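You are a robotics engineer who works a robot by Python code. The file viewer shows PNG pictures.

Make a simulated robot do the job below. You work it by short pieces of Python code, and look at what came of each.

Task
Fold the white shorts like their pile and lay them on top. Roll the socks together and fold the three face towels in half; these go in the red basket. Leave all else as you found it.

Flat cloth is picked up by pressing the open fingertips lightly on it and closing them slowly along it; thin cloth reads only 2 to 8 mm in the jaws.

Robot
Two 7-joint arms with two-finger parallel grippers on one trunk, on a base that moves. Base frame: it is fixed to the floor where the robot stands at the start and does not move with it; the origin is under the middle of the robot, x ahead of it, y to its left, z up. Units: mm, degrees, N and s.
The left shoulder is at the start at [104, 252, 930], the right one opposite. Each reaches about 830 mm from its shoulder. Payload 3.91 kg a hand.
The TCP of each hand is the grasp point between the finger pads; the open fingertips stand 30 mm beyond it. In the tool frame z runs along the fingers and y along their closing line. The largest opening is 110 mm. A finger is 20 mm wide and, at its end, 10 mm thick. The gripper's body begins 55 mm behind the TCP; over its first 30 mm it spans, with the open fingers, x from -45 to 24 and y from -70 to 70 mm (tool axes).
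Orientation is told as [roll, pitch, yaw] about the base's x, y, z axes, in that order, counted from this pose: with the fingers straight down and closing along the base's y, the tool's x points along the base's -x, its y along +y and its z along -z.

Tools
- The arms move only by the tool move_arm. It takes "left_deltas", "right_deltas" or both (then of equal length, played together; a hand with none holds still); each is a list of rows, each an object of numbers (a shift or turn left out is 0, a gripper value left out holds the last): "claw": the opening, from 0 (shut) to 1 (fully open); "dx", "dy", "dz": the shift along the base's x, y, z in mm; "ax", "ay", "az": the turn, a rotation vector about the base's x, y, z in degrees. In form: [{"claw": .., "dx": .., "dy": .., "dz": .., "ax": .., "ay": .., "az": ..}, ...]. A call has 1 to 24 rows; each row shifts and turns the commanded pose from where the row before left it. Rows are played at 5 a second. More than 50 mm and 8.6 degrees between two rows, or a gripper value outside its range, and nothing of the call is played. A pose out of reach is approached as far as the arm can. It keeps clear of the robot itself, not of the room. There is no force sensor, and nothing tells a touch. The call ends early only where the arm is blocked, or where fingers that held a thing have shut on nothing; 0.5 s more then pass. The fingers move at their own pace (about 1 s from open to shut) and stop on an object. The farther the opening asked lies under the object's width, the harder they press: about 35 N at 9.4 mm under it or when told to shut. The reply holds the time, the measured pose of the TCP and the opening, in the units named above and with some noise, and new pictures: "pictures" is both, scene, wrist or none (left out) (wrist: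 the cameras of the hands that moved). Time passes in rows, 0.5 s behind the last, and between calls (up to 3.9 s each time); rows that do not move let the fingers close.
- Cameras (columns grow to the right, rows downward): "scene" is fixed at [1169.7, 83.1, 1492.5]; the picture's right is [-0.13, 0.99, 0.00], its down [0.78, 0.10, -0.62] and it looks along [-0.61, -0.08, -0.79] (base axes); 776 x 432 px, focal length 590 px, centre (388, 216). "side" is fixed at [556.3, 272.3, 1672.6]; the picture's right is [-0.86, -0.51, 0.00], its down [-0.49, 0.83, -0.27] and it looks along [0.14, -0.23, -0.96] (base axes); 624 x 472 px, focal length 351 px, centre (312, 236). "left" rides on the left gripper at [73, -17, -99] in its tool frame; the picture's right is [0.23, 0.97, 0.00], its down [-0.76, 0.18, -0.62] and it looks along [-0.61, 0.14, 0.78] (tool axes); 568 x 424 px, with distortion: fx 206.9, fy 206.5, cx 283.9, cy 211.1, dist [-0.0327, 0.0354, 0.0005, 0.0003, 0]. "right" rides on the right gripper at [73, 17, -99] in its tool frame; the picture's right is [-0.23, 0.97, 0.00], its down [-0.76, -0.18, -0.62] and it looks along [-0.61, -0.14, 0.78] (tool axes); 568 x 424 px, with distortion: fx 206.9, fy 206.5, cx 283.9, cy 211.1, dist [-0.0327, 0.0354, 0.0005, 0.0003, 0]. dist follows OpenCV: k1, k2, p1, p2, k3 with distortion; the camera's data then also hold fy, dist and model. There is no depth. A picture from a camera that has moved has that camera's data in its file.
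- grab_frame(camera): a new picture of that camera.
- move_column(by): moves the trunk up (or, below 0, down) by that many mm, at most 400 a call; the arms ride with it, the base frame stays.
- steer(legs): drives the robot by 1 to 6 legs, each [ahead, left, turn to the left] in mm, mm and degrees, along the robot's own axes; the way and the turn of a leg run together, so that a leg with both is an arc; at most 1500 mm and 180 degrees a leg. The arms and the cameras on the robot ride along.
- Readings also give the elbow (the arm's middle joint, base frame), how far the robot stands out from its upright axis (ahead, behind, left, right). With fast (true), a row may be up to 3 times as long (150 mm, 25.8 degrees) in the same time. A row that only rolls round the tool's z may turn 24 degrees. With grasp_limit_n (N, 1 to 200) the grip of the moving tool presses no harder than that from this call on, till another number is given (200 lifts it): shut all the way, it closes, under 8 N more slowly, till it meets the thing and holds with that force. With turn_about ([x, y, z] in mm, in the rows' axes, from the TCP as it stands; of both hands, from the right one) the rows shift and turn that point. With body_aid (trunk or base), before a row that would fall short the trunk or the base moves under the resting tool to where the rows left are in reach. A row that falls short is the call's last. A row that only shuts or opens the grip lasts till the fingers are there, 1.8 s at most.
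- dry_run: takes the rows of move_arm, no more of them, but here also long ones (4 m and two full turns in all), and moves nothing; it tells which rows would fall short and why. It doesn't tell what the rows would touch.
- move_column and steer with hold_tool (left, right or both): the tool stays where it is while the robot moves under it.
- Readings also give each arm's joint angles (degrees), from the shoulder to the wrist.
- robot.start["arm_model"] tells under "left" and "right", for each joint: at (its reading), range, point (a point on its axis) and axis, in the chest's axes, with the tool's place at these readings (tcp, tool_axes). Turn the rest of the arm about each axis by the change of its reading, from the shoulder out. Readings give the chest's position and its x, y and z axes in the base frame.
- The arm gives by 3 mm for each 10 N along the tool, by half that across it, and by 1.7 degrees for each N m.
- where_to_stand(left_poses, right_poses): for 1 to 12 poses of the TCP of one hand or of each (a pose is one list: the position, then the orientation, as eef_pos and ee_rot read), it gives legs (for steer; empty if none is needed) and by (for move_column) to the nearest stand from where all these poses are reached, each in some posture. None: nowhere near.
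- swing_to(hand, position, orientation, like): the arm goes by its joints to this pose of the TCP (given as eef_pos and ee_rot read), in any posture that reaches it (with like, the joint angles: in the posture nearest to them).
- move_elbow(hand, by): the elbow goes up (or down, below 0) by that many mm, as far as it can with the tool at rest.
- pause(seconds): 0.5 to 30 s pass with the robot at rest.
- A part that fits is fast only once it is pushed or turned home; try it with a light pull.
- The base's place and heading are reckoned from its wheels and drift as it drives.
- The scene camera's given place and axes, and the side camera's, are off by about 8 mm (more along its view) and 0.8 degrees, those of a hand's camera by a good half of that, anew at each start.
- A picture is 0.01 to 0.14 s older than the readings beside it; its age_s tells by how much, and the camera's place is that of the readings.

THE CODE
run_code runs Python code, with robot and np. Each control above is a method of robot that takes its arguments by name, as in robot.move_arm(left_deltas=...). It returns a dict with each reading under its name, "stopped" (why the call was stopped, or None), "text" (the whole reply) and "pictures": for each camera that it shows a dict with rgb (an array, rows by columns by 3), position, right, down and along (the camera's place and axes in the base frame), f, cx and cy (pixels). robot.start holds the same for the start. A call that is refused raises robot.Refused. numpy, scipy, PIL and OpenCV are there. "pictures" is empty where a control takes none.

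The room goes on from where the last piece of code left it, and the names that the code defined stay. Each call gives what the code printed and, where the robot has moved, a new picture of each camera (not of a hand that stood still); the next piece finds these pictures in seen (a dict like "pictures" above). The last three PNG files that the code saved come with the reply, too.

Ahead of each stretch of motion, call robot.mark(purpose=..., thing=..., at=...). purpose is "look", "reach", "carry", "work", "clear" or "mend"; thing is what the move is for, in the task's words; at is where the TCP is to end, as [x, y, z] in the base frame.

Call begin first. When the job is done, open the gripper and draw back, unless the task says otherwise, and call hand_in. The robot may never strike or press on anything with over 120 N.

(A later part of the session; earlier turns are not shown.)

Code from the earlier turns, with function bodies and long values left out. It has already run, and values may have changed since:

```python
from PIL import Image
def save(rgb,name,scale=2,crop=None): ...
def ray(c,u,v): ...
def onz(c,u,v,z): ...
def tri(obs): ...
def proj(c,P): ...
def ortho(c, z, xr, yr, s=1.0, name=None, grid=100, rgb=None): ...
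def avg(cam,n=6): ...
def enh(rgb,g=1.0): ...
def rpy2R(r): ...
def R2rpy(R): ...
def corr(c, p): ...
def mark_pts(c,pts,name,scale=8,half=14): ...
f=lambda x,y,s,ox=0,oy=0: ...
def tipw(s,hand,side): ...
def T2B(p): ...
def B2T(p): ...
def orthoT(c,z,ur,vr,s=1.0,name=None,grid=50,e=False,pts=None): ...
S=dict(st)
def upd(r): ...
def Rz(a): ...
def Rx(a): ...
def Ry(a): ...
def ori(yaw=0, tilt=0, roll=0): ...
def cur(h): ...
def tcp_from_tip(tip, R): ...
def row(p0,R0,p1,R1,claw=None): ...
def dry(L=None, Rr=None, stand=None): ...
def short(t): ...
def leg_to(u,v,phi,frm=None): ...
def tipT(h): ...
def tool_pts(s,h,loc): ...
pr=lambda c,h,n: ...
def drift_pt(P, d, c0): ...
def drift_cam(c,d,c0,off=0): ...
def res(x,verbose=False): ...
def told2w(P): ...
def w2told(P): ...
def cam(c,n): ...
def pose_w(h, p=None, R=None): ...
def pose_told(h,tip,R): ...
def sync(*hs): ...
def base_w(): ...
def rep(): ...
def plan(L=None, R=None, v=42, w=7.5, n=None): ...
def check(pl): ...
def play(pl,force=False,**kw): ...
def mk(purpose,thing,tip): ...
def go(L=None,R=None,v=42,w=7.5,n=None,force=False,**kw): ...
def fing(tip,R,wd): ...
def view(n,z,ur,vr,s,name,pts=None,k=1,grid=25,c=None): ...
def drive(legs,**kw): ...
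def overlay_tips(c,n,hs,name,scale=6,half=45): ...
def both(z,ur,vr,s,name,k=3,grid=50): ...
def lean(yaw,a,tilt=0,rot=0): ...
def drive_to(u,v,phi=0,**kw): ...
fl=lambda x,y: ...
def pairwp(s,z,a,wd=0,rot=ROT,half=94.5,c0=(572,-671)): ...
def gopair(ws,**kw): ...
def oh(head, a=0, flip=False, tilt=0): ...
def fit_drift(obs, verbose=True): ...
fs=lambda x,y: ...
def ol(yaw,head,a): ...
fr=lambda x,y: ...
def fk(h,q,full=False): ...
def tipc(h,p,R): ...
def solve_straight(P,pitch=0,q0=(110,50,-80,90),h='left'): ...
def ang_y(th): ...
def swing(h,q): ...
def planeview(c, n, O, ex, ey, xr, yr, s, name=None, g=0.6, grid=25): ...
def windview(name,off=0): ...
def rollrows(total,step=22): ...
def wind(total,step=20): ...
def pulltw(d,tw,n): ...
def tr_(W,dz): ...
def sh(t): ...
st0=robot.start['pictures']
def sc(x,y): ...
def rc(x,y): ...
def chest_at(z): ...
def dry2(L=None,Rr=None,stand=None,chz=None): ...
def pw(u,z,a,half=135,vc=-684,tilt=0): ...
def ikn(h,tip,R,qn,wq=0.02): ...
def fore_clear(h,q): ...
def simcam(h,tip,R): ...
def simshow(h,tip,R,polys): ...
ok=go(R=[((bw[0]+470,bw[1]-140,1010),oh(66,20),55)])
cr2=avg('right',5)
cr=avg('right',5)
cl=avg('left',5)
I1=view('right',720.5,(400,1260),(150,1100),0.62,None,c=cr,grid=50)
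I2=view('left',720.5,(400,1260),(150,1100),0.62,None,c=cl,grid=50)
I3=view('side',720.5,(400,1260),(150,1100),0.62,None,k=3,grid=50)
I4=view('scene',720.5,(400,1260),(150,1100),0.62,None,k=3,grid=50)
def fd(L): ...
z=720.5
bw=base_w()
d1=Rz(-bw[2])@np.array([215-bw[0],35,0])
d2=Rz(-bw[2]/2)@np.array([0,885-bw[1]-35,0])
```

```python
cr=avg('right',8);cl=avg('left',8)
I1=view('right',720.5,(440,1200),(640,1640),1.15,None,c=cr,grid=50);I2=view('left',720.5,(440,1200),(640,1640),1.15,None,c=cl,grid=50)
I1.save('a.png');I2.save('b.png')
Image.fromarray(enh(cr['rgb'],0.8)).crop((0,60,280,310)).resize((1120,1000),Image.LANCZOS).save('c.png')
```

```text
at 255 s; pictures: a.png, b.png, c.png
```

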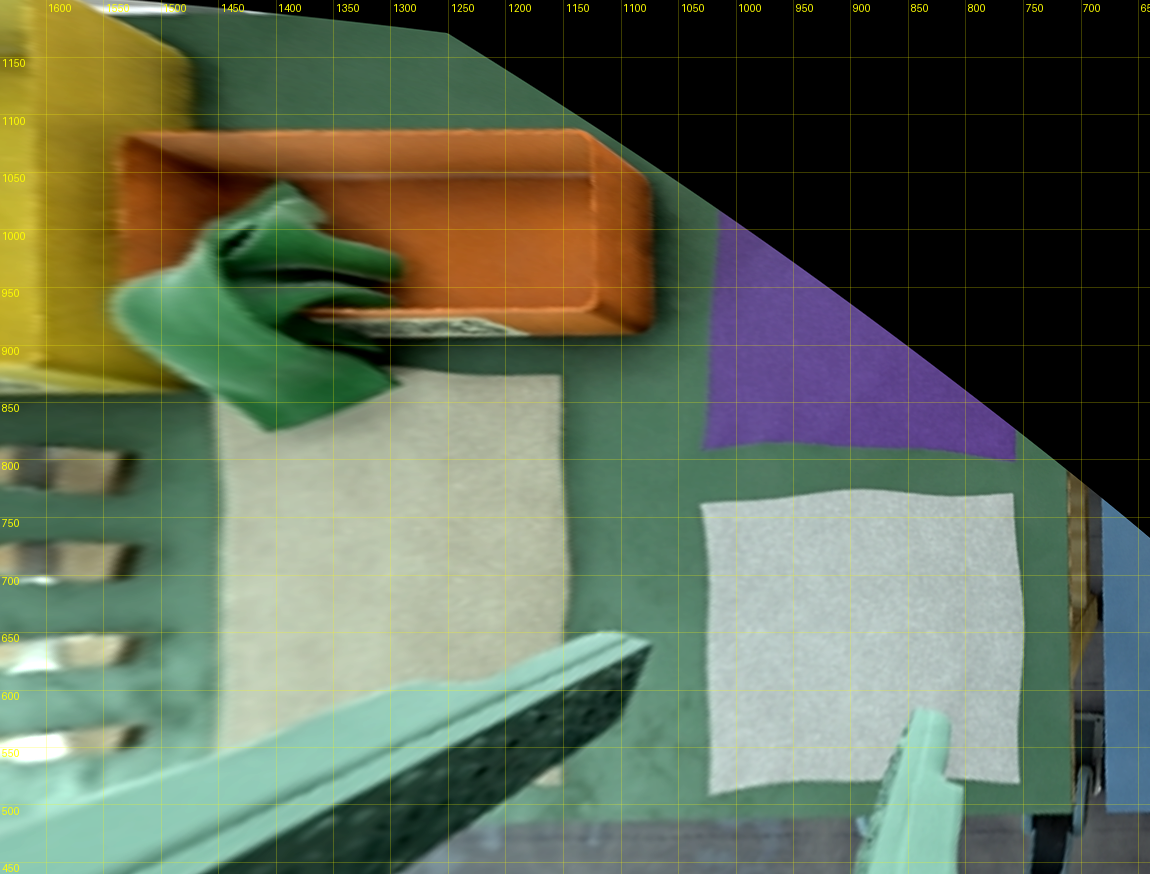

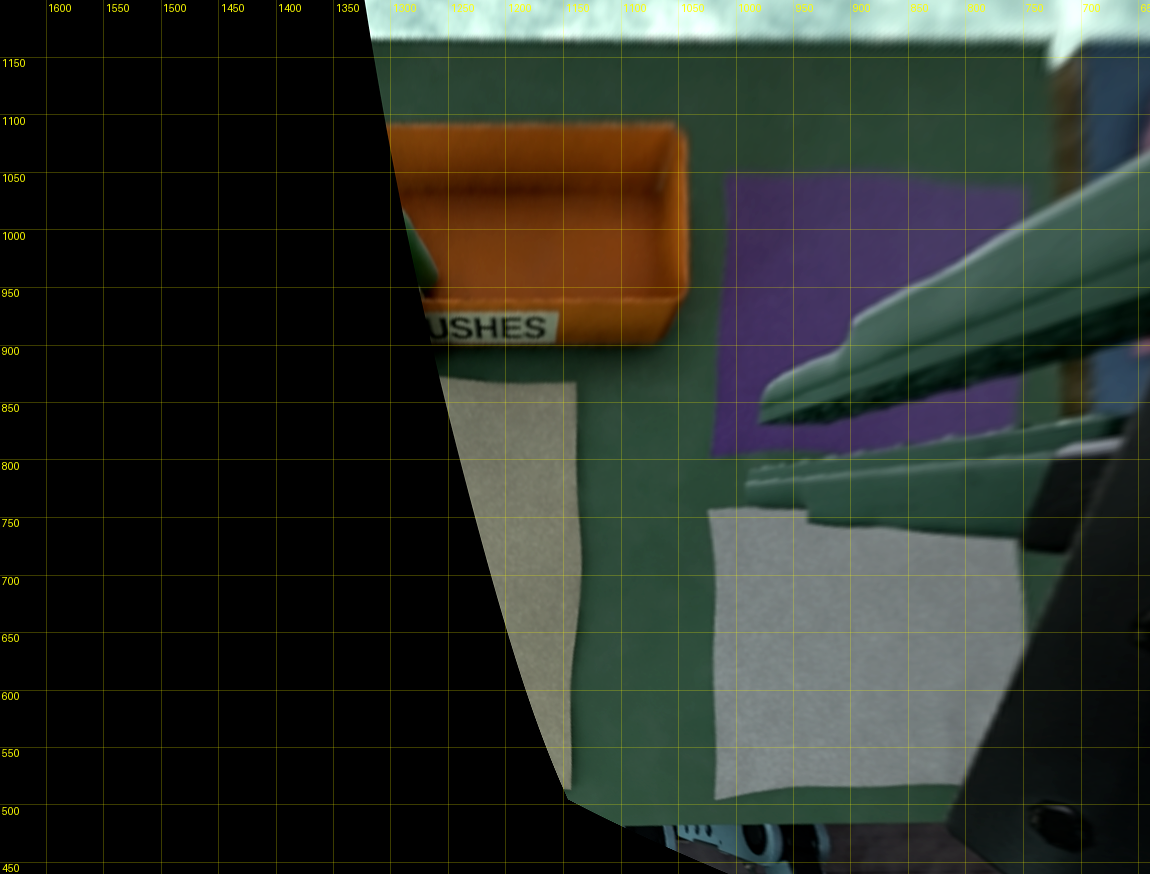

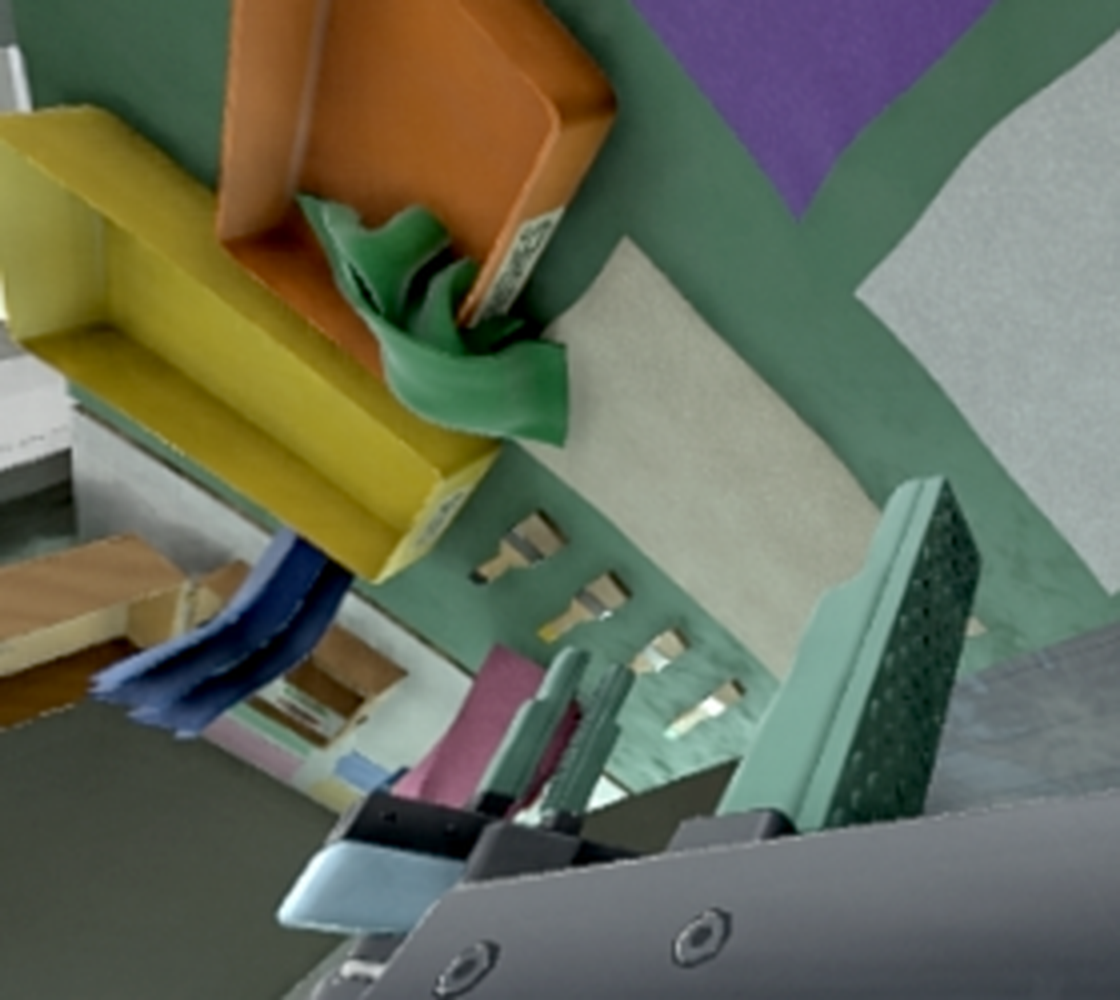

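```python
gL=np.array([633,1004,721.]);gR=np.array([643,768,721.]);rt=2.4
mk('reach','white face towel',gR)
ok=go(L=[(gL+[0,0,70],ori(-90+rt),52)],R=[(gR+[0,0,70],ori(90+rt),52)])
rep()
cr=avg('right',6);cl=avg('left',6)
I1=view('left',723,(480,800),(720,1080),1.7,None,c=cl,grid=25,pts=[gL,gR]);I2=view('right',723,(480,800),(700,1060),1.7,None,c=cr,grid=25,pts=[gL,gR])
Image.fromarray(np.hstack([I1,I2])).save('a.png')
```

```text
t 257.3 stopped None base [212.6 873.1   0.2] chest z 1035.1
left tip [ 632.7 1002.5  790.5] meas-cmd [-0.3 -1.5 -0.5] rpy [ -0.2   0.  -87.6] w 52.4 q [110, 37, -77, 123, 83, -100, -3] elb [ 525. 1320.  960.]
right tip [642.7 767.  790.8] meas-cmd [-0.3 -1.  -0.2] rpy [ 0.   0.  92.2] w 52.4 q [117, 34, -84, 120, 86, -95, -7] elb [568. 480. 989.]
at 257 s; pictures: scene, right, left, side, a.png
```

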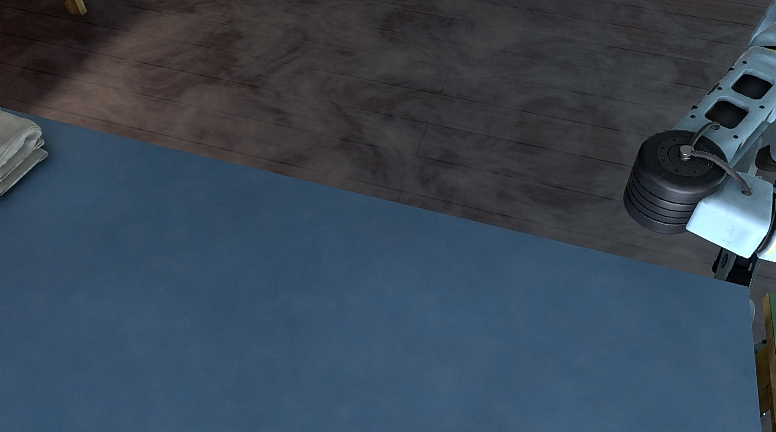

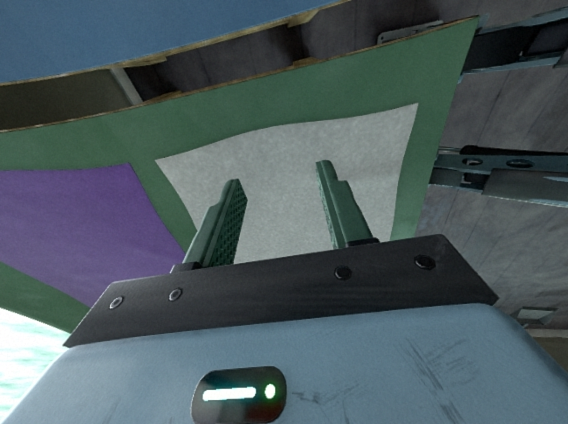

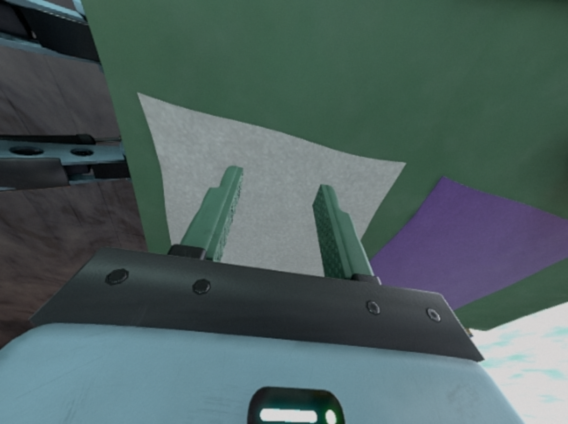

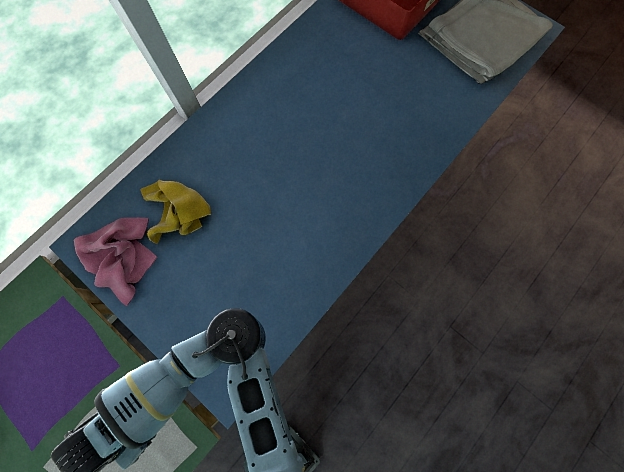

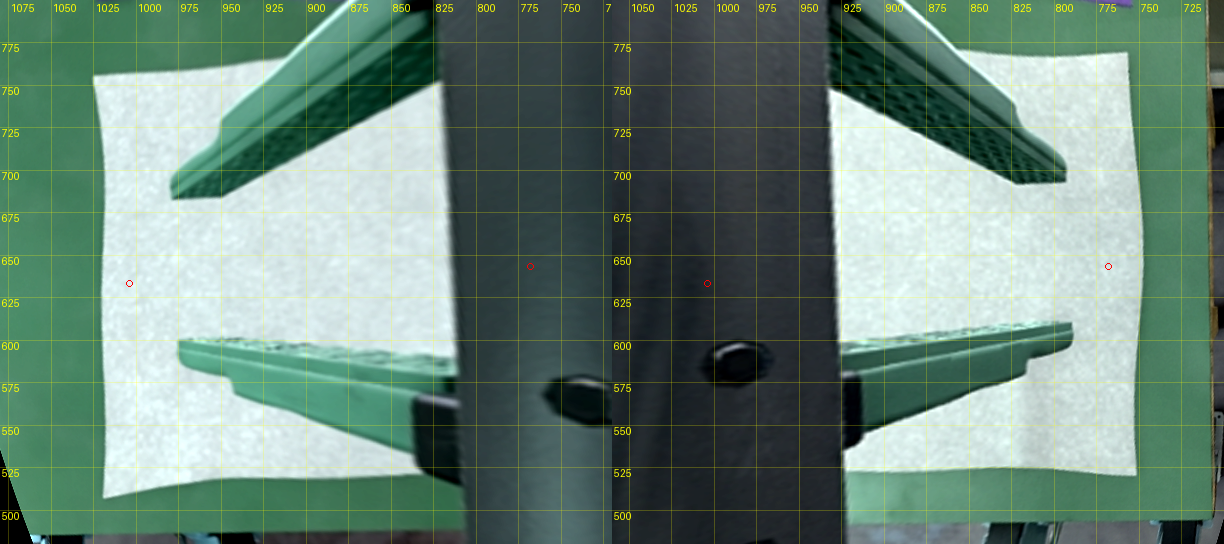

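```python
gL=np.array([633.5,1004,719.]);gR=np.array([645,765,719.]);rt=2.7
ok=go(L=[(gL+[0,0,10],ori(-90+rt),52),(gL,None,52)],R=[(gR+[0,0,10],ori(90+rt),52),(gR,None,52)],n=[3,2])
rep()
```

```text
t 258.6 stopped None base [212.6 873.2   0.2] chest z 1034.7
left tip [ 633.4 1003.4  721.8] meas-cmd [-0.1 -0.6  2.8] rpy [ -0.3   0.  -87.2] w 52.2 q [104, 37, -83, 121, 74, -94, -5] elb [ 515. 1322.  928.]
right tip [645.  763.6 722.2] meas-cmd [-0.  -1.4  3.2] rpy [-0.2 -0.1 92.4] w 52.4 q [110, 34, -88, 118, 76, -90, -9] elb [560. 477. 952.]
at 259 s; pictures: scene, right, left, side
```

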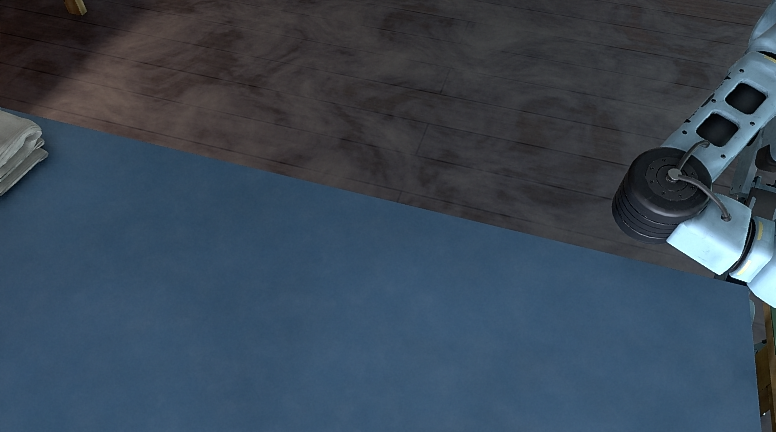

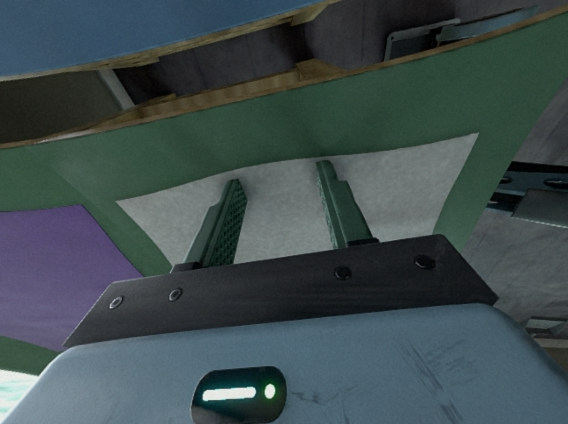

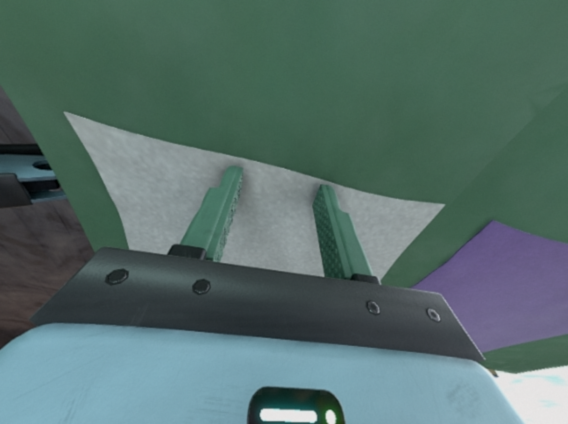

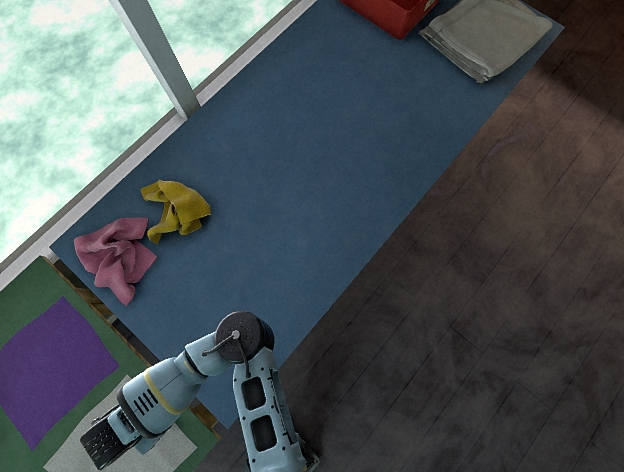

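```python
mk('work','white face towel',gR)
ok=go(L=[(gL+[0,0,0.7],None,0),(None,None,0)],R=[(gR+[0,0,1],None,0),(None,None,0)],n=[8,1])
rep()
```

```text
t 266.8 stopped None base [212.6 873.1   0.2] chest z 1034.5
left tip [ 633.5 1003.2  721.7] meas-cmd [-0.  -0.8  2. ] rpy [ -0.2   0.2 -87.2] w 2.0 q [104, 37, -83, 121, 74, -94, -5] elb [ 515. 1321.  928.]
right tip [645.3 764.  722.3] meas-cmd [ 0.3 -1.   2.3] rpy [-0.4  0.1 92.5] w 2.0 q [110, 34, -88, 118, 76, -90, -9] elb [561. 479. 952.]
at 267 s; pictures: scene, right, left, side
```

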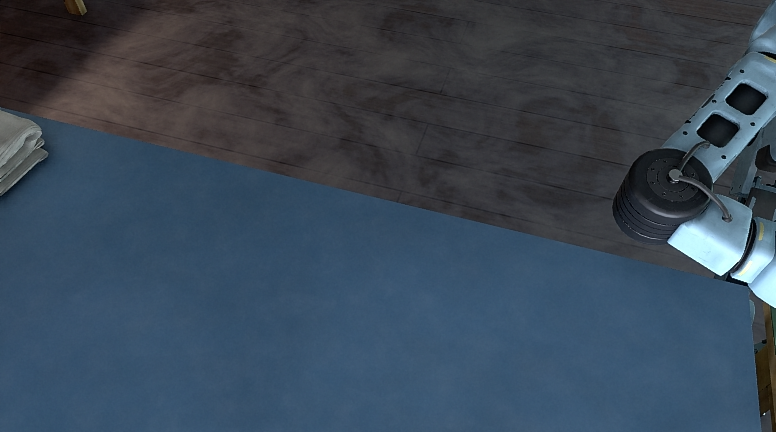

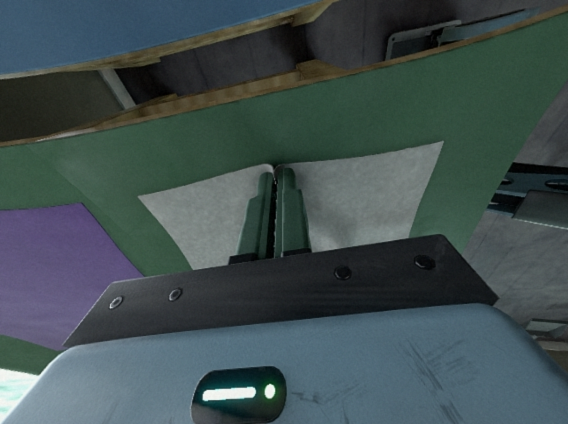

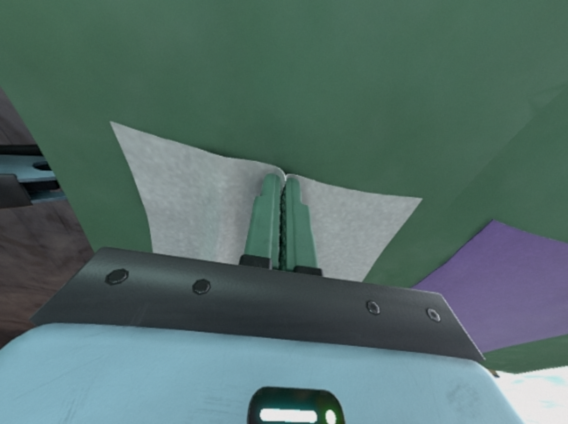

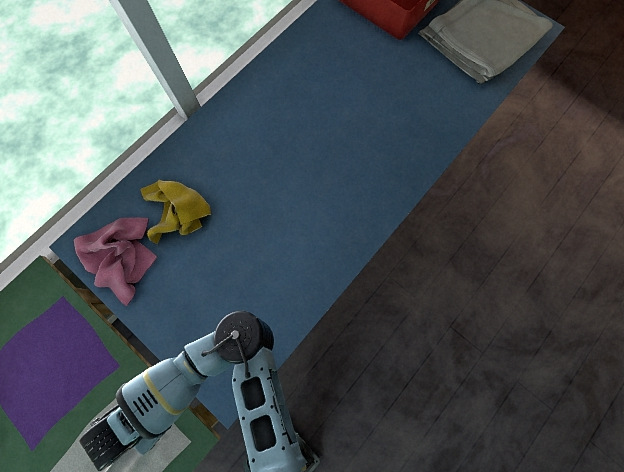

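```python
cr=avg('right',5);cl=avg('left',5)
I1=view('left',723,(480,800),(820,1080),2.2,None,c=cl,grid=25,pts=[gL,gR]);I2=view('right',723,(480,800),(700,960),2.2,None,c=cr,grid=25,pts=[gL,gR])
Image.fromarray(np.hstack([I1,I2])).save('a.png')
```

```text
at 267 s; pictures: a.png
```

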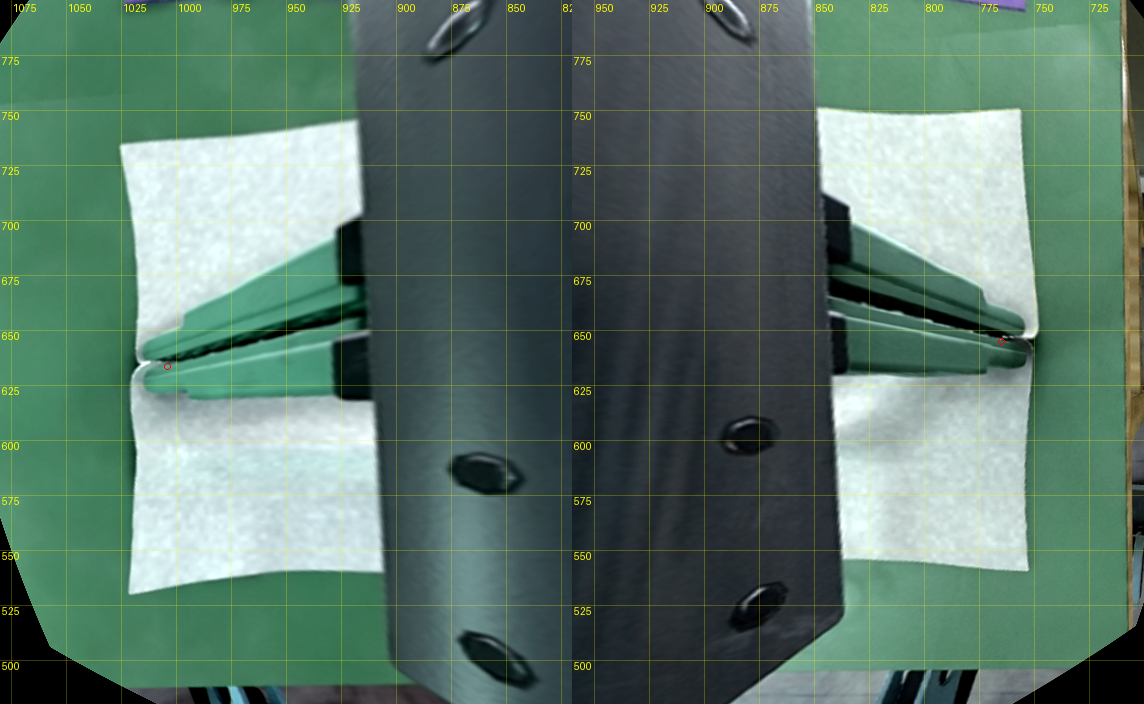

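```python
def pr(u,v,z,a=0,half=119.6,tilt=0,wd=0,rot=0):
    M=Rz(rot);c=np.array([u,v,z],float)
    return (c+M@[0,half,0],lean(-90,a,tilt,rot),wd),(c-M@[0,half,0],lean(90,a,tilt,rot),wd)
hf=np.linalg.norm(gL-gR)/2;cm=(gL+gR)/2;print(hf,cm)
bw=base_w()
mk('work','white face towel',(bw[0]+500,bw[1]-hf,985))
ok=gopair([pr(cm[0],cm[1],850,0,hf,rot=rt),pr(bw[0]+500,bw[1],985,18,hf)],v=[24,34])
rep()
```

```text
119.63825684119608 [639.25 884.5  719.  ]
t 269.5 stopped None base [212.6 873.2   0.2] chest z 1034.3
left tip [713.  991.8 985.7] meas-cmd [ 0.4 -1.   0.7] rpy [ 18.    0.1 -89.9] w 2.0 q [140, 33, -77, 112, 92, -101, -11] elb [ 533. 1300. 1107.]
right tip [713.2 751.6 985.2] meas-cmd [ 0.6 -1.9  0.2] rpy [-18.2  -0.1  89.7] w 2.0 q [139, 34, -76, 112, 92, -102, -11] elb [ 558.  480. 1105.]
at 270 s; pictures: scene, right, left, side
```

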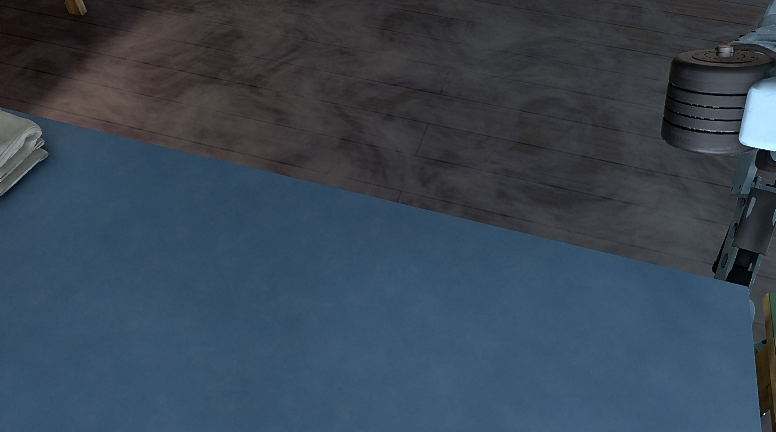

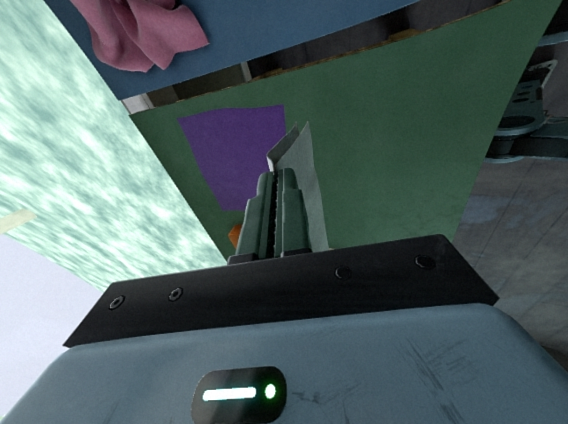

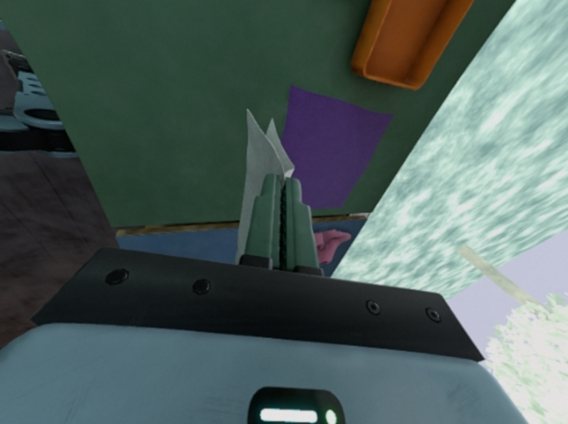

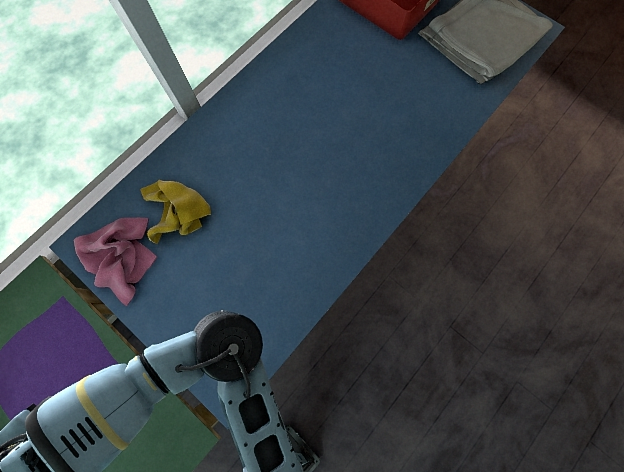

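```python
ws=[pr(900,-687,985,25,hf),pr(1110,-687,950,45,hf,-5),pr(1125,-687,835,45,hf,-10),pr(1082,-687,770,42,hf,-10),pr(1040,-687,820,40,hf,-10,30)]
for bu in (230,250,270,290):
    print(bu,sh(dry2([w[0] for w in ws],[w[1] for w in ws],(bu,-655,0),1034)))
mk('carry','white face towel',(1082,-807,770))
drive([[0,-700,0],[52,-815,0]]);rep()
```

```text
230 left row 2, 3, 4  row 2: the arm is stretched; short by 40.0 mm and 4.0 degrees
250 left row 2, 3, 4  row 2: the arm is stretched; short by 11.0 mm and 1.0 degrees
270 left row 3  row 3: the arm is stretched; short by 19.0 mm and 1.0 degrees
290 OK
t 285.0 stopped None base [ 267.5 -619.8    0.9] chest z 1034.4
left tip [ 762.8 -501.1  985.5] meas-cmd [0. 0. 0.] rpy [ 18.    0.1 -89.3] w 2.0 q [140, 33, -77, 112, 92, -101, -11] elb [ 626. -191. 1107.]
right tip [ 765.7 -741.1  985. ] meas-cmd [0. 0. 0.] rpy [-18.1  -0.1  90.4] w 2.0 q [139, 34, -76, 112, 92, -102, -11] elb [  661. -1011.  1105.]
at 285 s; pictures: scene, right, left, side
```

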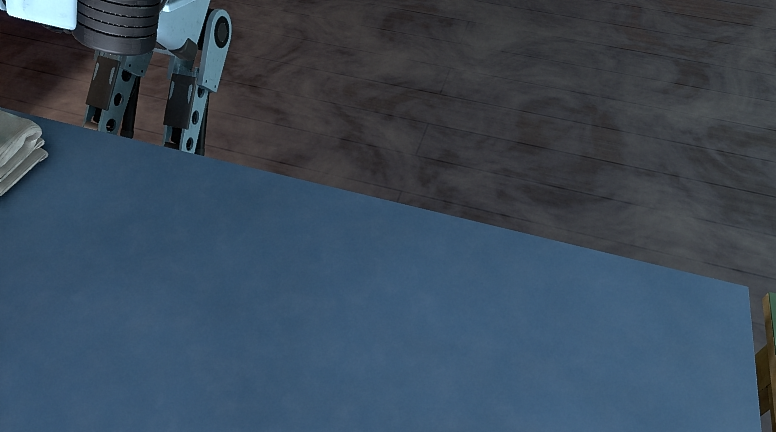

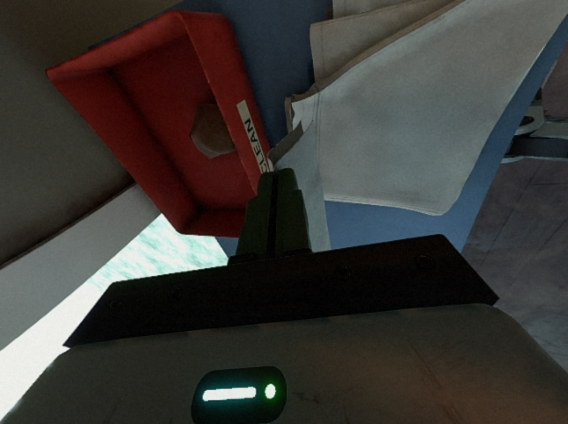

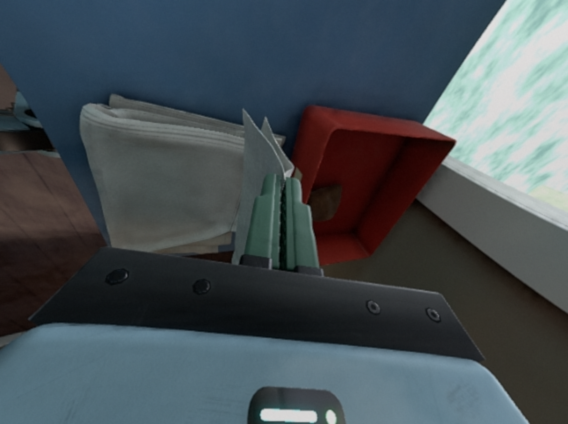

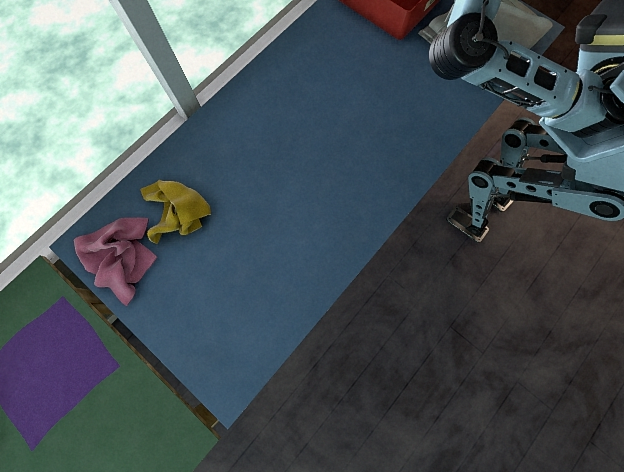

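```python
cr=avg('right',8);cl=avg('left',8)
def gam(c,g=0.6): d=dict(c);d['rgb']=enh(c['rgb'],g);return d
I1=view('left',823,(820,1240),(-930,-430),1.25,None,c=gam(cl),grid=50);I2=view('right',823,(820,1240),(-930,-430),1.25,None,c=gam(cr),grid=50)
I3=view('left',722,(820,1240),(-930,-430),1.25,None,c=gam(cl),grid=50);I4=view('right',722,(820,1240),(-930,-430),1.25,None,c=gam(cr),grid=50)
Image.fromarray(np.vstack([np.hstack([I1,I2]),np.hstack([I3,I4])])).save('a.png')
```

```text
at 285 s; pictures: a.png
```

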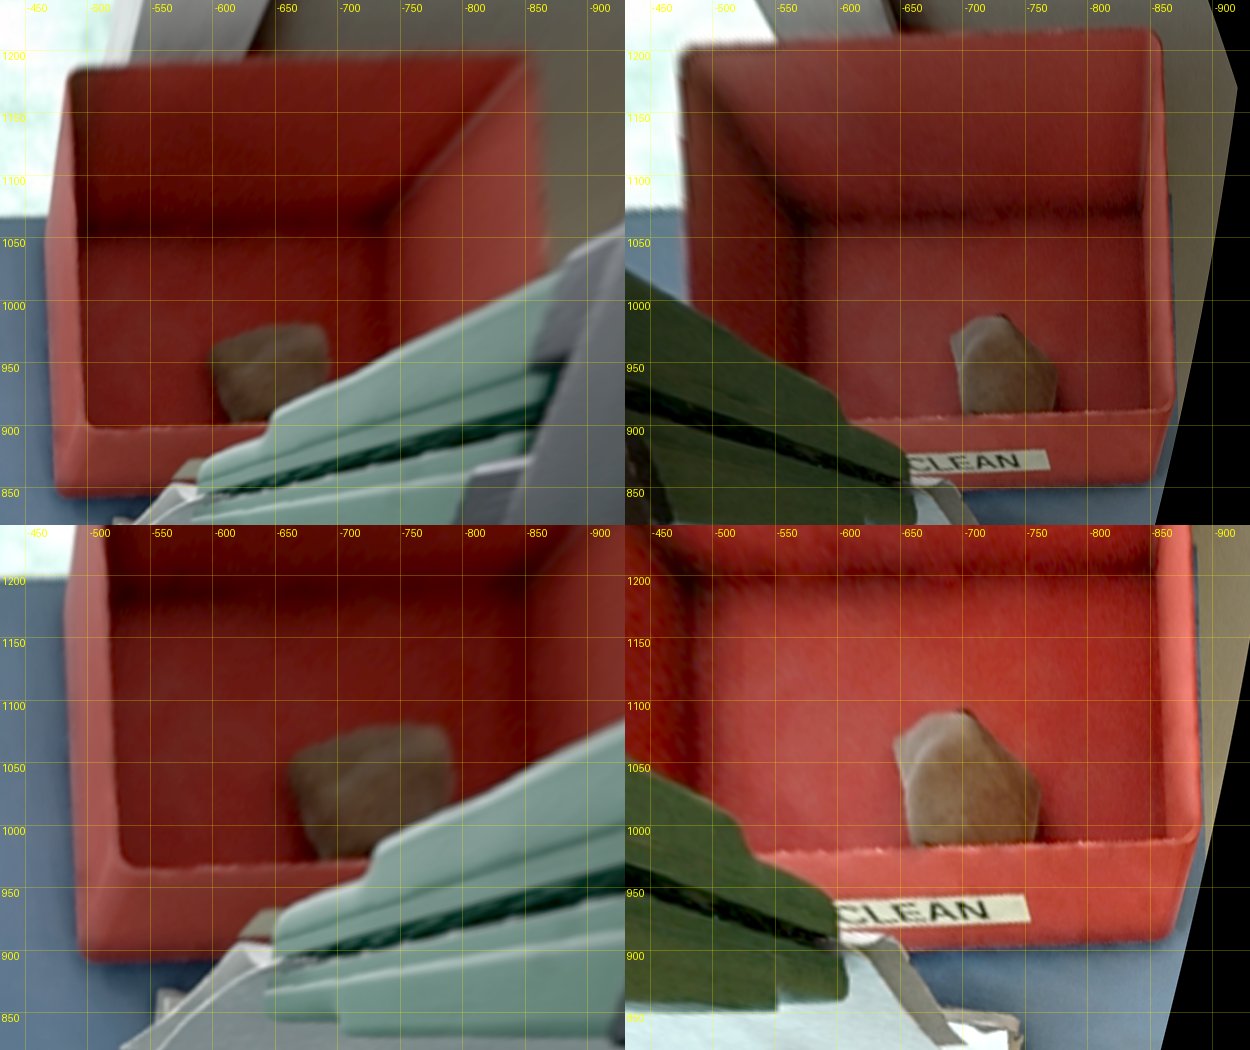

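```python
BK=dict(nl=(875,-493),nr=(875,-876),fl=(1178,-493),fr=(1178,-876))
fd([(cl,'left',(895,-494,823),BK['nl']),(cl,'left',(890,-492,722),BK['nl']),(cr,'right',(913,-869,823),BK['nr']),(cr,'right',(909,-870,722),BK['nr']),(cr,'right',(1217,-859,823),BK['fr']),(cl,'left',(1188,-483,823),BK['fl']),(cr,'right',(1203,-474,823),BK['fl'])])
rep()
for st in ((290,-655,0),(300,-655,0),(300,-640,0),(310,-640,0)):
    print(st,sh(dry2([w[0] for w in ws],[w[1] for w in ws],st,1034)))
```

```text
drift [-31.78  25.81  -4.54] was [-13.3  -6.    0. ] -1.79 res [ 1.4 -3.3 -3.5 -1.1  1.3  4.2 -2.7  3.4  2.5 -0.3 -8.5 -6.4  7.   1.9]
t 285.0 stopped None base [ 243.5 -591.8   -1.9] chest z 1034.4
left tip [ 743.9 -497.   985.5] meas-cmd [0. 0. 0.] rpy [ 18.    0.1 -92.1] w 2.0 q [140, 33, -77, 112, 92, -101, -11] elb [ 626. -191. 1107.]
right tip [ 735.3 -737.   985. ] meas-cmd [0. 0. 0.] rpy [-18.1  -0.1  87.6] w 2.0 q [139, 34, -76, 112, 92, -102, -11] elb [  661. -1011.  1105.]
(290, -655, 0) OK
(300, -655, 0) OK
(300, -640, 0) OK
(310, -640, 0) OK
at 285 s; pictures: scene, side
```

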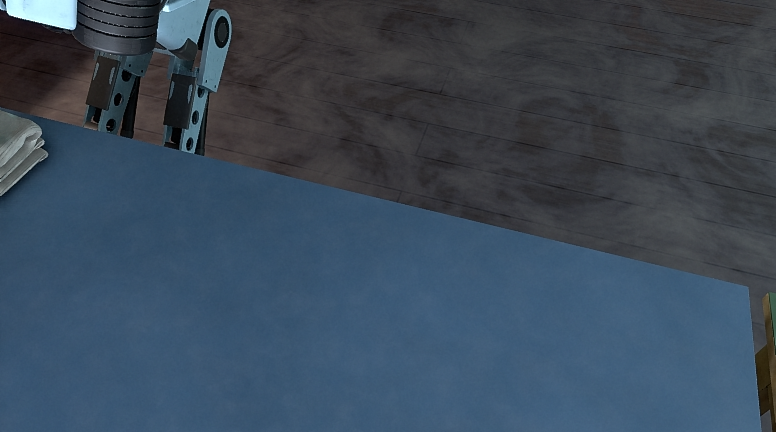

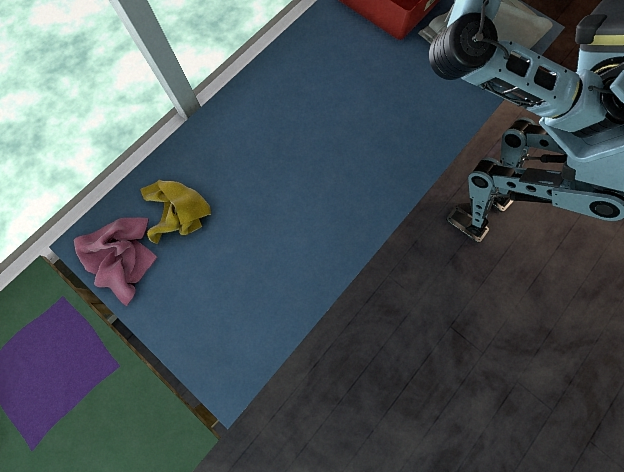

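```python
print(sh(dry2([w[0] for w in ws],[w[1] for w in ws],(303,-628,-1.9),1034)))
mk('carry','white face towel',(1082,-805,770))
r=drive_to(305,-628,-1.9);rep()
ok=gopair([pr(1075,-685,960,45,hf,-5)],v=34)
rep()
cr=avg('right',8);cl=avg('left',8)
I1=view('left',823,(820,1240),(-930,-430),1.25,None,c=gam(cl),grid=50);I2=view('right',823,(820,1240),(-930,-430),1.25,None,c=gam(cr),grid=50)
I3=view('left',724,(820,1240),(-930,-430),1.25,None,c=gam(cl),grid=50);I4=view('right',724,(820,1240),(-930,-430),1.25,None,c=gam(cr),grid=50)
Image.fromarray(np.vstack([np.hstack([I1,I2]),np.hstack([I3,I4])])).save('a.png')
```

```text
OK
t 286.7 stopped None base [ 300.8 -631.8   -1.9] chest z 1034.5
left tip [ 806.2 -532.8  985.4] meas-cmd [0. 0. 0.] rpy [ 17.9   0.  -92. ] w 2.0 q [140, 33, -77, 112, 92, -101, -11] elb [ 690. -222. 1107.]
right tip [ 797.6 -772.6  985. ] meas-cmd [0. 0. 0.] rpy [-18.1  -0.1  87.6] w 2.0 q [139, 34, -76, 112, 92, -102, -11] elb [  726. -1043.  1106.]
t 290.0 stopped None base [ 301.1 -631.9   -1.9] chest z 1034.9
left tip [1074.3 -565.8  960. ] meas-cmd [-0.7 -0.4 -0. ] rpy [ 45.2   3.7 -86.3] w 2.0 q [134, 13, -90, 67, 57, -76, -28] elb [ 738. -329. 1078.]
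right tip [1075.  -804.7  959.9] meas-cmd [-0.  -0.1 -0.1] rpy [-44.9   3.6  86.4] w 2.0 q [132, 21, -86, 70, 57, -73, -38] elb [ 760. -972. 1069.]
at 292 s; pictures: scene, right, left, side, a.png
```

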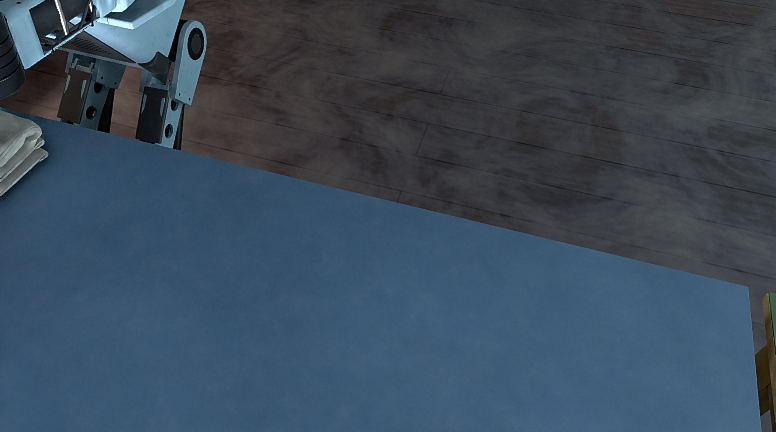

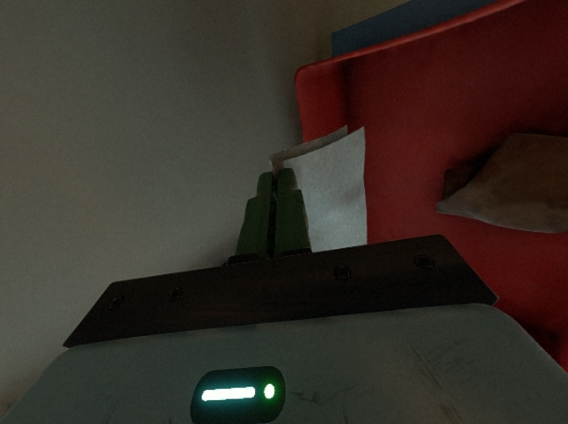

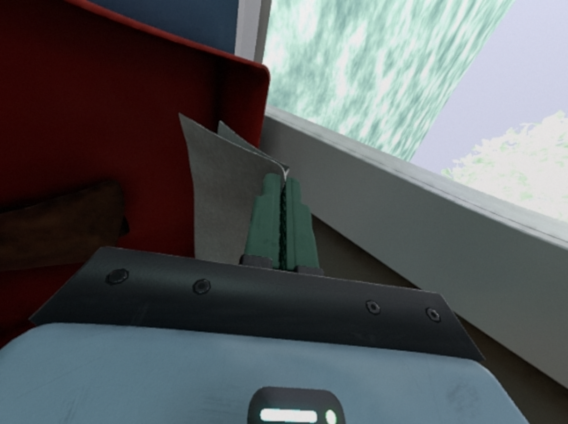

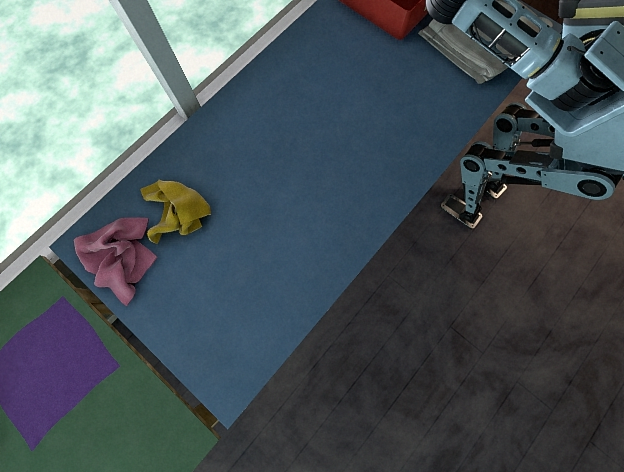

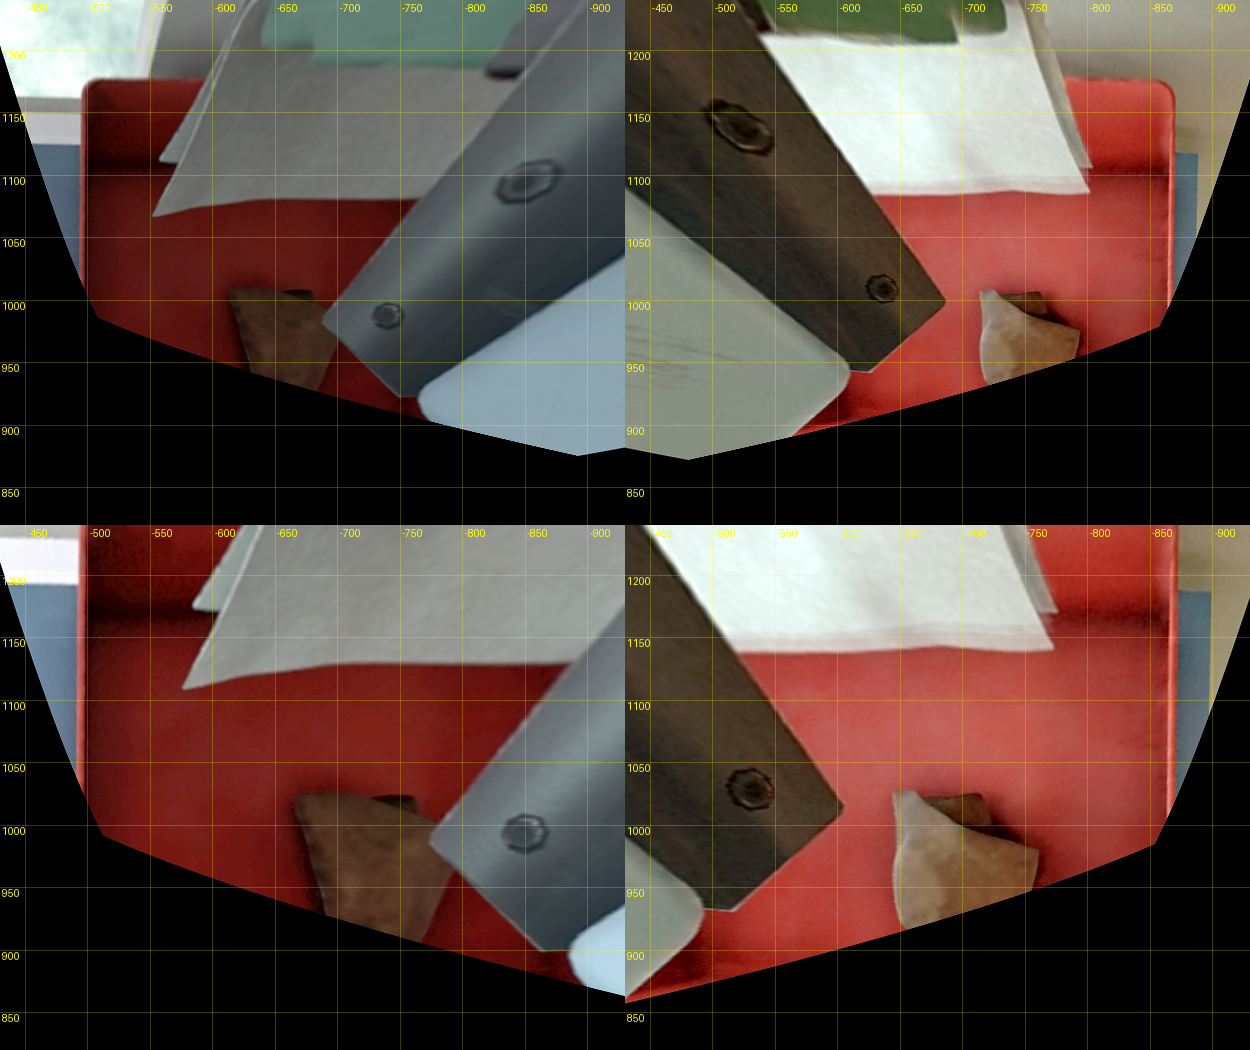

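```python
def boxpts(x0,x1,y0,y1,z0,z1,s=6):
    g=np.stack(np.meshgrid(np.linspace(x0,x1,max(2,int((x1-x0)/s))),np.linspace(y0,y1,max(2,int((y1-y0)/s))),np.linspace(z0,z1,max(2,int((z1-z0)/s))),indexing='ij'),-1).reshape(-1,3);return g
BSK=dict(u0=875,u1=1177,v0=-870,v1=-494,top=823,fl=724)
def dbox(P,lo,hi): return np.linalg.norm(np.maximum(np.maximum(np.array(lo)-P,P-np.array(hi)),0),axis=1)
def dwalls(P):
    b=BSK;t=6
    return np.min([dbox(P,(b['u0'],b['v0'],720),(b['u0']+t,b['v1'],b['top'])),dbox(P,(b['u1']-t,b['v0'],720),(b['u1'],b['v1'],b['top'])),dbox(P,(b['u0'],b['v0'],720),(b['u1'],b['v0']+t,b['top'])),dbox(P,(b['u0'],b['v1']-t,720),(b['u1'],b['v1'],b['top']))],0)
ROLL=[(897,-772,724),(1020,-668,775)]
def clear(h,tip,R,wd=0):
    p=tcp_from_tip(np.array(tip,float),R);s=1 if h=='right' else -1;W_=lambda Q:p+np.atleast_2d(Q)@R.T
    body=W_(boxpts(-45,24,-73,73,-115,-55));fing=W_(np.vstack([boxpts(-10,10,wd/2,wd/2+12,-55,30),boxpts(-10,10,-wd/2-12,-wd/2,-55,30)]))
    return dict(body=round(dwalls(body).min()),cam=round(dwalls(W_([80,19*s,-108])).min()-26),fing=round(dwalls(fing).min()),cyl=round(dwalls(W_([[0,0,-125],[0,0,-145]])).min()-45),wrist=round(dwalls(W_([0,0,-193])).min()-58),roll=round(min(dbox(body,*ROLL).min(),dbox(fing,*ROLL).min())),low=round(min(body[:,2].min(),fing[:,2].min())),umax=round(fing[:,0].max()))
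vc=-682
ws=[pr(1150,vc,900,52,hf,-8),pr(1159,vc,838,52,hf,-9),pr(1135,vc,820,48,hf,-10),pr(1102,vc,791,45,hf,-11),pr(1080,vc,768,43,hf,-12),pr(1078,vc,768,43,hf,-12,26),pr(1050,vc,800,41,hf,-12,30)]
for w_ in ws: print(w_[0][0].round(),clear('left',*w_[0]),clear('right',*w_[1]))
print(sh(dry([w[0] for w in ws],[w[1] for w in ws])))
qn=np.array(S['right_joint angles'],float);ql=np.array(S['left_joint angles'],float)
for w_ in ws[1::3]:
    q,e=ikn('right',*w_[1][:2],qn);q2,e2=ikn('left',*w_[0][:2],ql);print(q.round(),round(e,1),fore_clear('right',q),q2.round(),round(e2,1),fore_clear('left',q2))
```

```text
[1150. -562.  900.] {'body': 90, 'cam': 128, 'fing': 73, 'cyl': 147, 'wrist': 175, 'roll': 128, 'low': 891, 'umax': 1158} {'body': 90, 'cam': 128, 'fing': 73, 'cyl': 147, 'wrist': 175, 'roll': 119, 'low': 891, 'umax': 1158}
[1159. -562.  838.] {'body': 53, 'cam': 67, 'fing': 18, 'cyl': 95, 'wrist': 122, 'roll': 79, 'low': 829, 'umax': 1168} {'body': 53, 'cam': 67, 'fing': 18, 'cyl': 95, 'wrist': 122, 'roll': 63, 'low': 829, 'umax': 1168}
[1135. -562.  820.] {'body': 54, 'cam': 59, 'fing': 27, 'cyl': 89, 'wrist': 113, 'roll': 64, 'low': 811, 'umax': 1144} {'body': 54, 'cam': 59, 'fing': 27, 'cyl': 89, 'wrist': 113, 'roll': 44, 'low': 811, 'umax': 1144}
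[1102. -562.  791.] {'body': 55, 'cam': 37, 'fing': 53, 'cyl': 75, 'wrist': 83, 'roll': 49, 'low': 783, 'umax': 1112} {'body': 55, 'cam': 37, 'fing': 53, 'cyl': 75, 'wrist': 83, 'roll': 19, 'low': 783, 'umax': 1112}
[1080. -562.  768.] {'body': 46, 'cam': 20, 'fing': 53, 'cyl': 64, 'wrist': 59, 'roll': 42, 'low': 760, 'umax': 1090} {'body': 46, 'cam': 20, 'fing': 53, 'cyl': 64, 'wrist': 59, 'roll': 0, 'low': 760, 'umax': 1090}
[1078. -562.  768.] {'body': 44, 'cam': 20, 'fing': 53, 'cyl': 63, 'wrist': 59, 'roll': 42, 'low': 751, 'umax': 1098} {'body': 44, 'cam': 20, 'fing': 53, 'cyl': 63, 'wrist': 59, 'roll': 0, 'low': 751, 'umax': 1098}
[1050. -562.  800.] {'body': 40, 'cam': 56, 'fing': 53, 'cyl': 71, 'wrist': 88, 'roll': 56, 'low': 782, 'umax': 1072} {'body': 40, 'cam': 56, 'fing': 53, 'cyl': 71, 'wrist': 88, 'roll': 23, 'low': 782, 'umax': 1072}
OK
[121.   6. -92.  40.  46. -51. -36.] 0.0 97 [121.  -2. -97.  34.  46. -54. -30.] 0.0 95
[117.  15. -95.  63.  43. -65. -25.] 0.0 54 [119.   7. -99.  58.  45. -68. -19.] 0.0 51
at 292 s; pictures: scene, side
```

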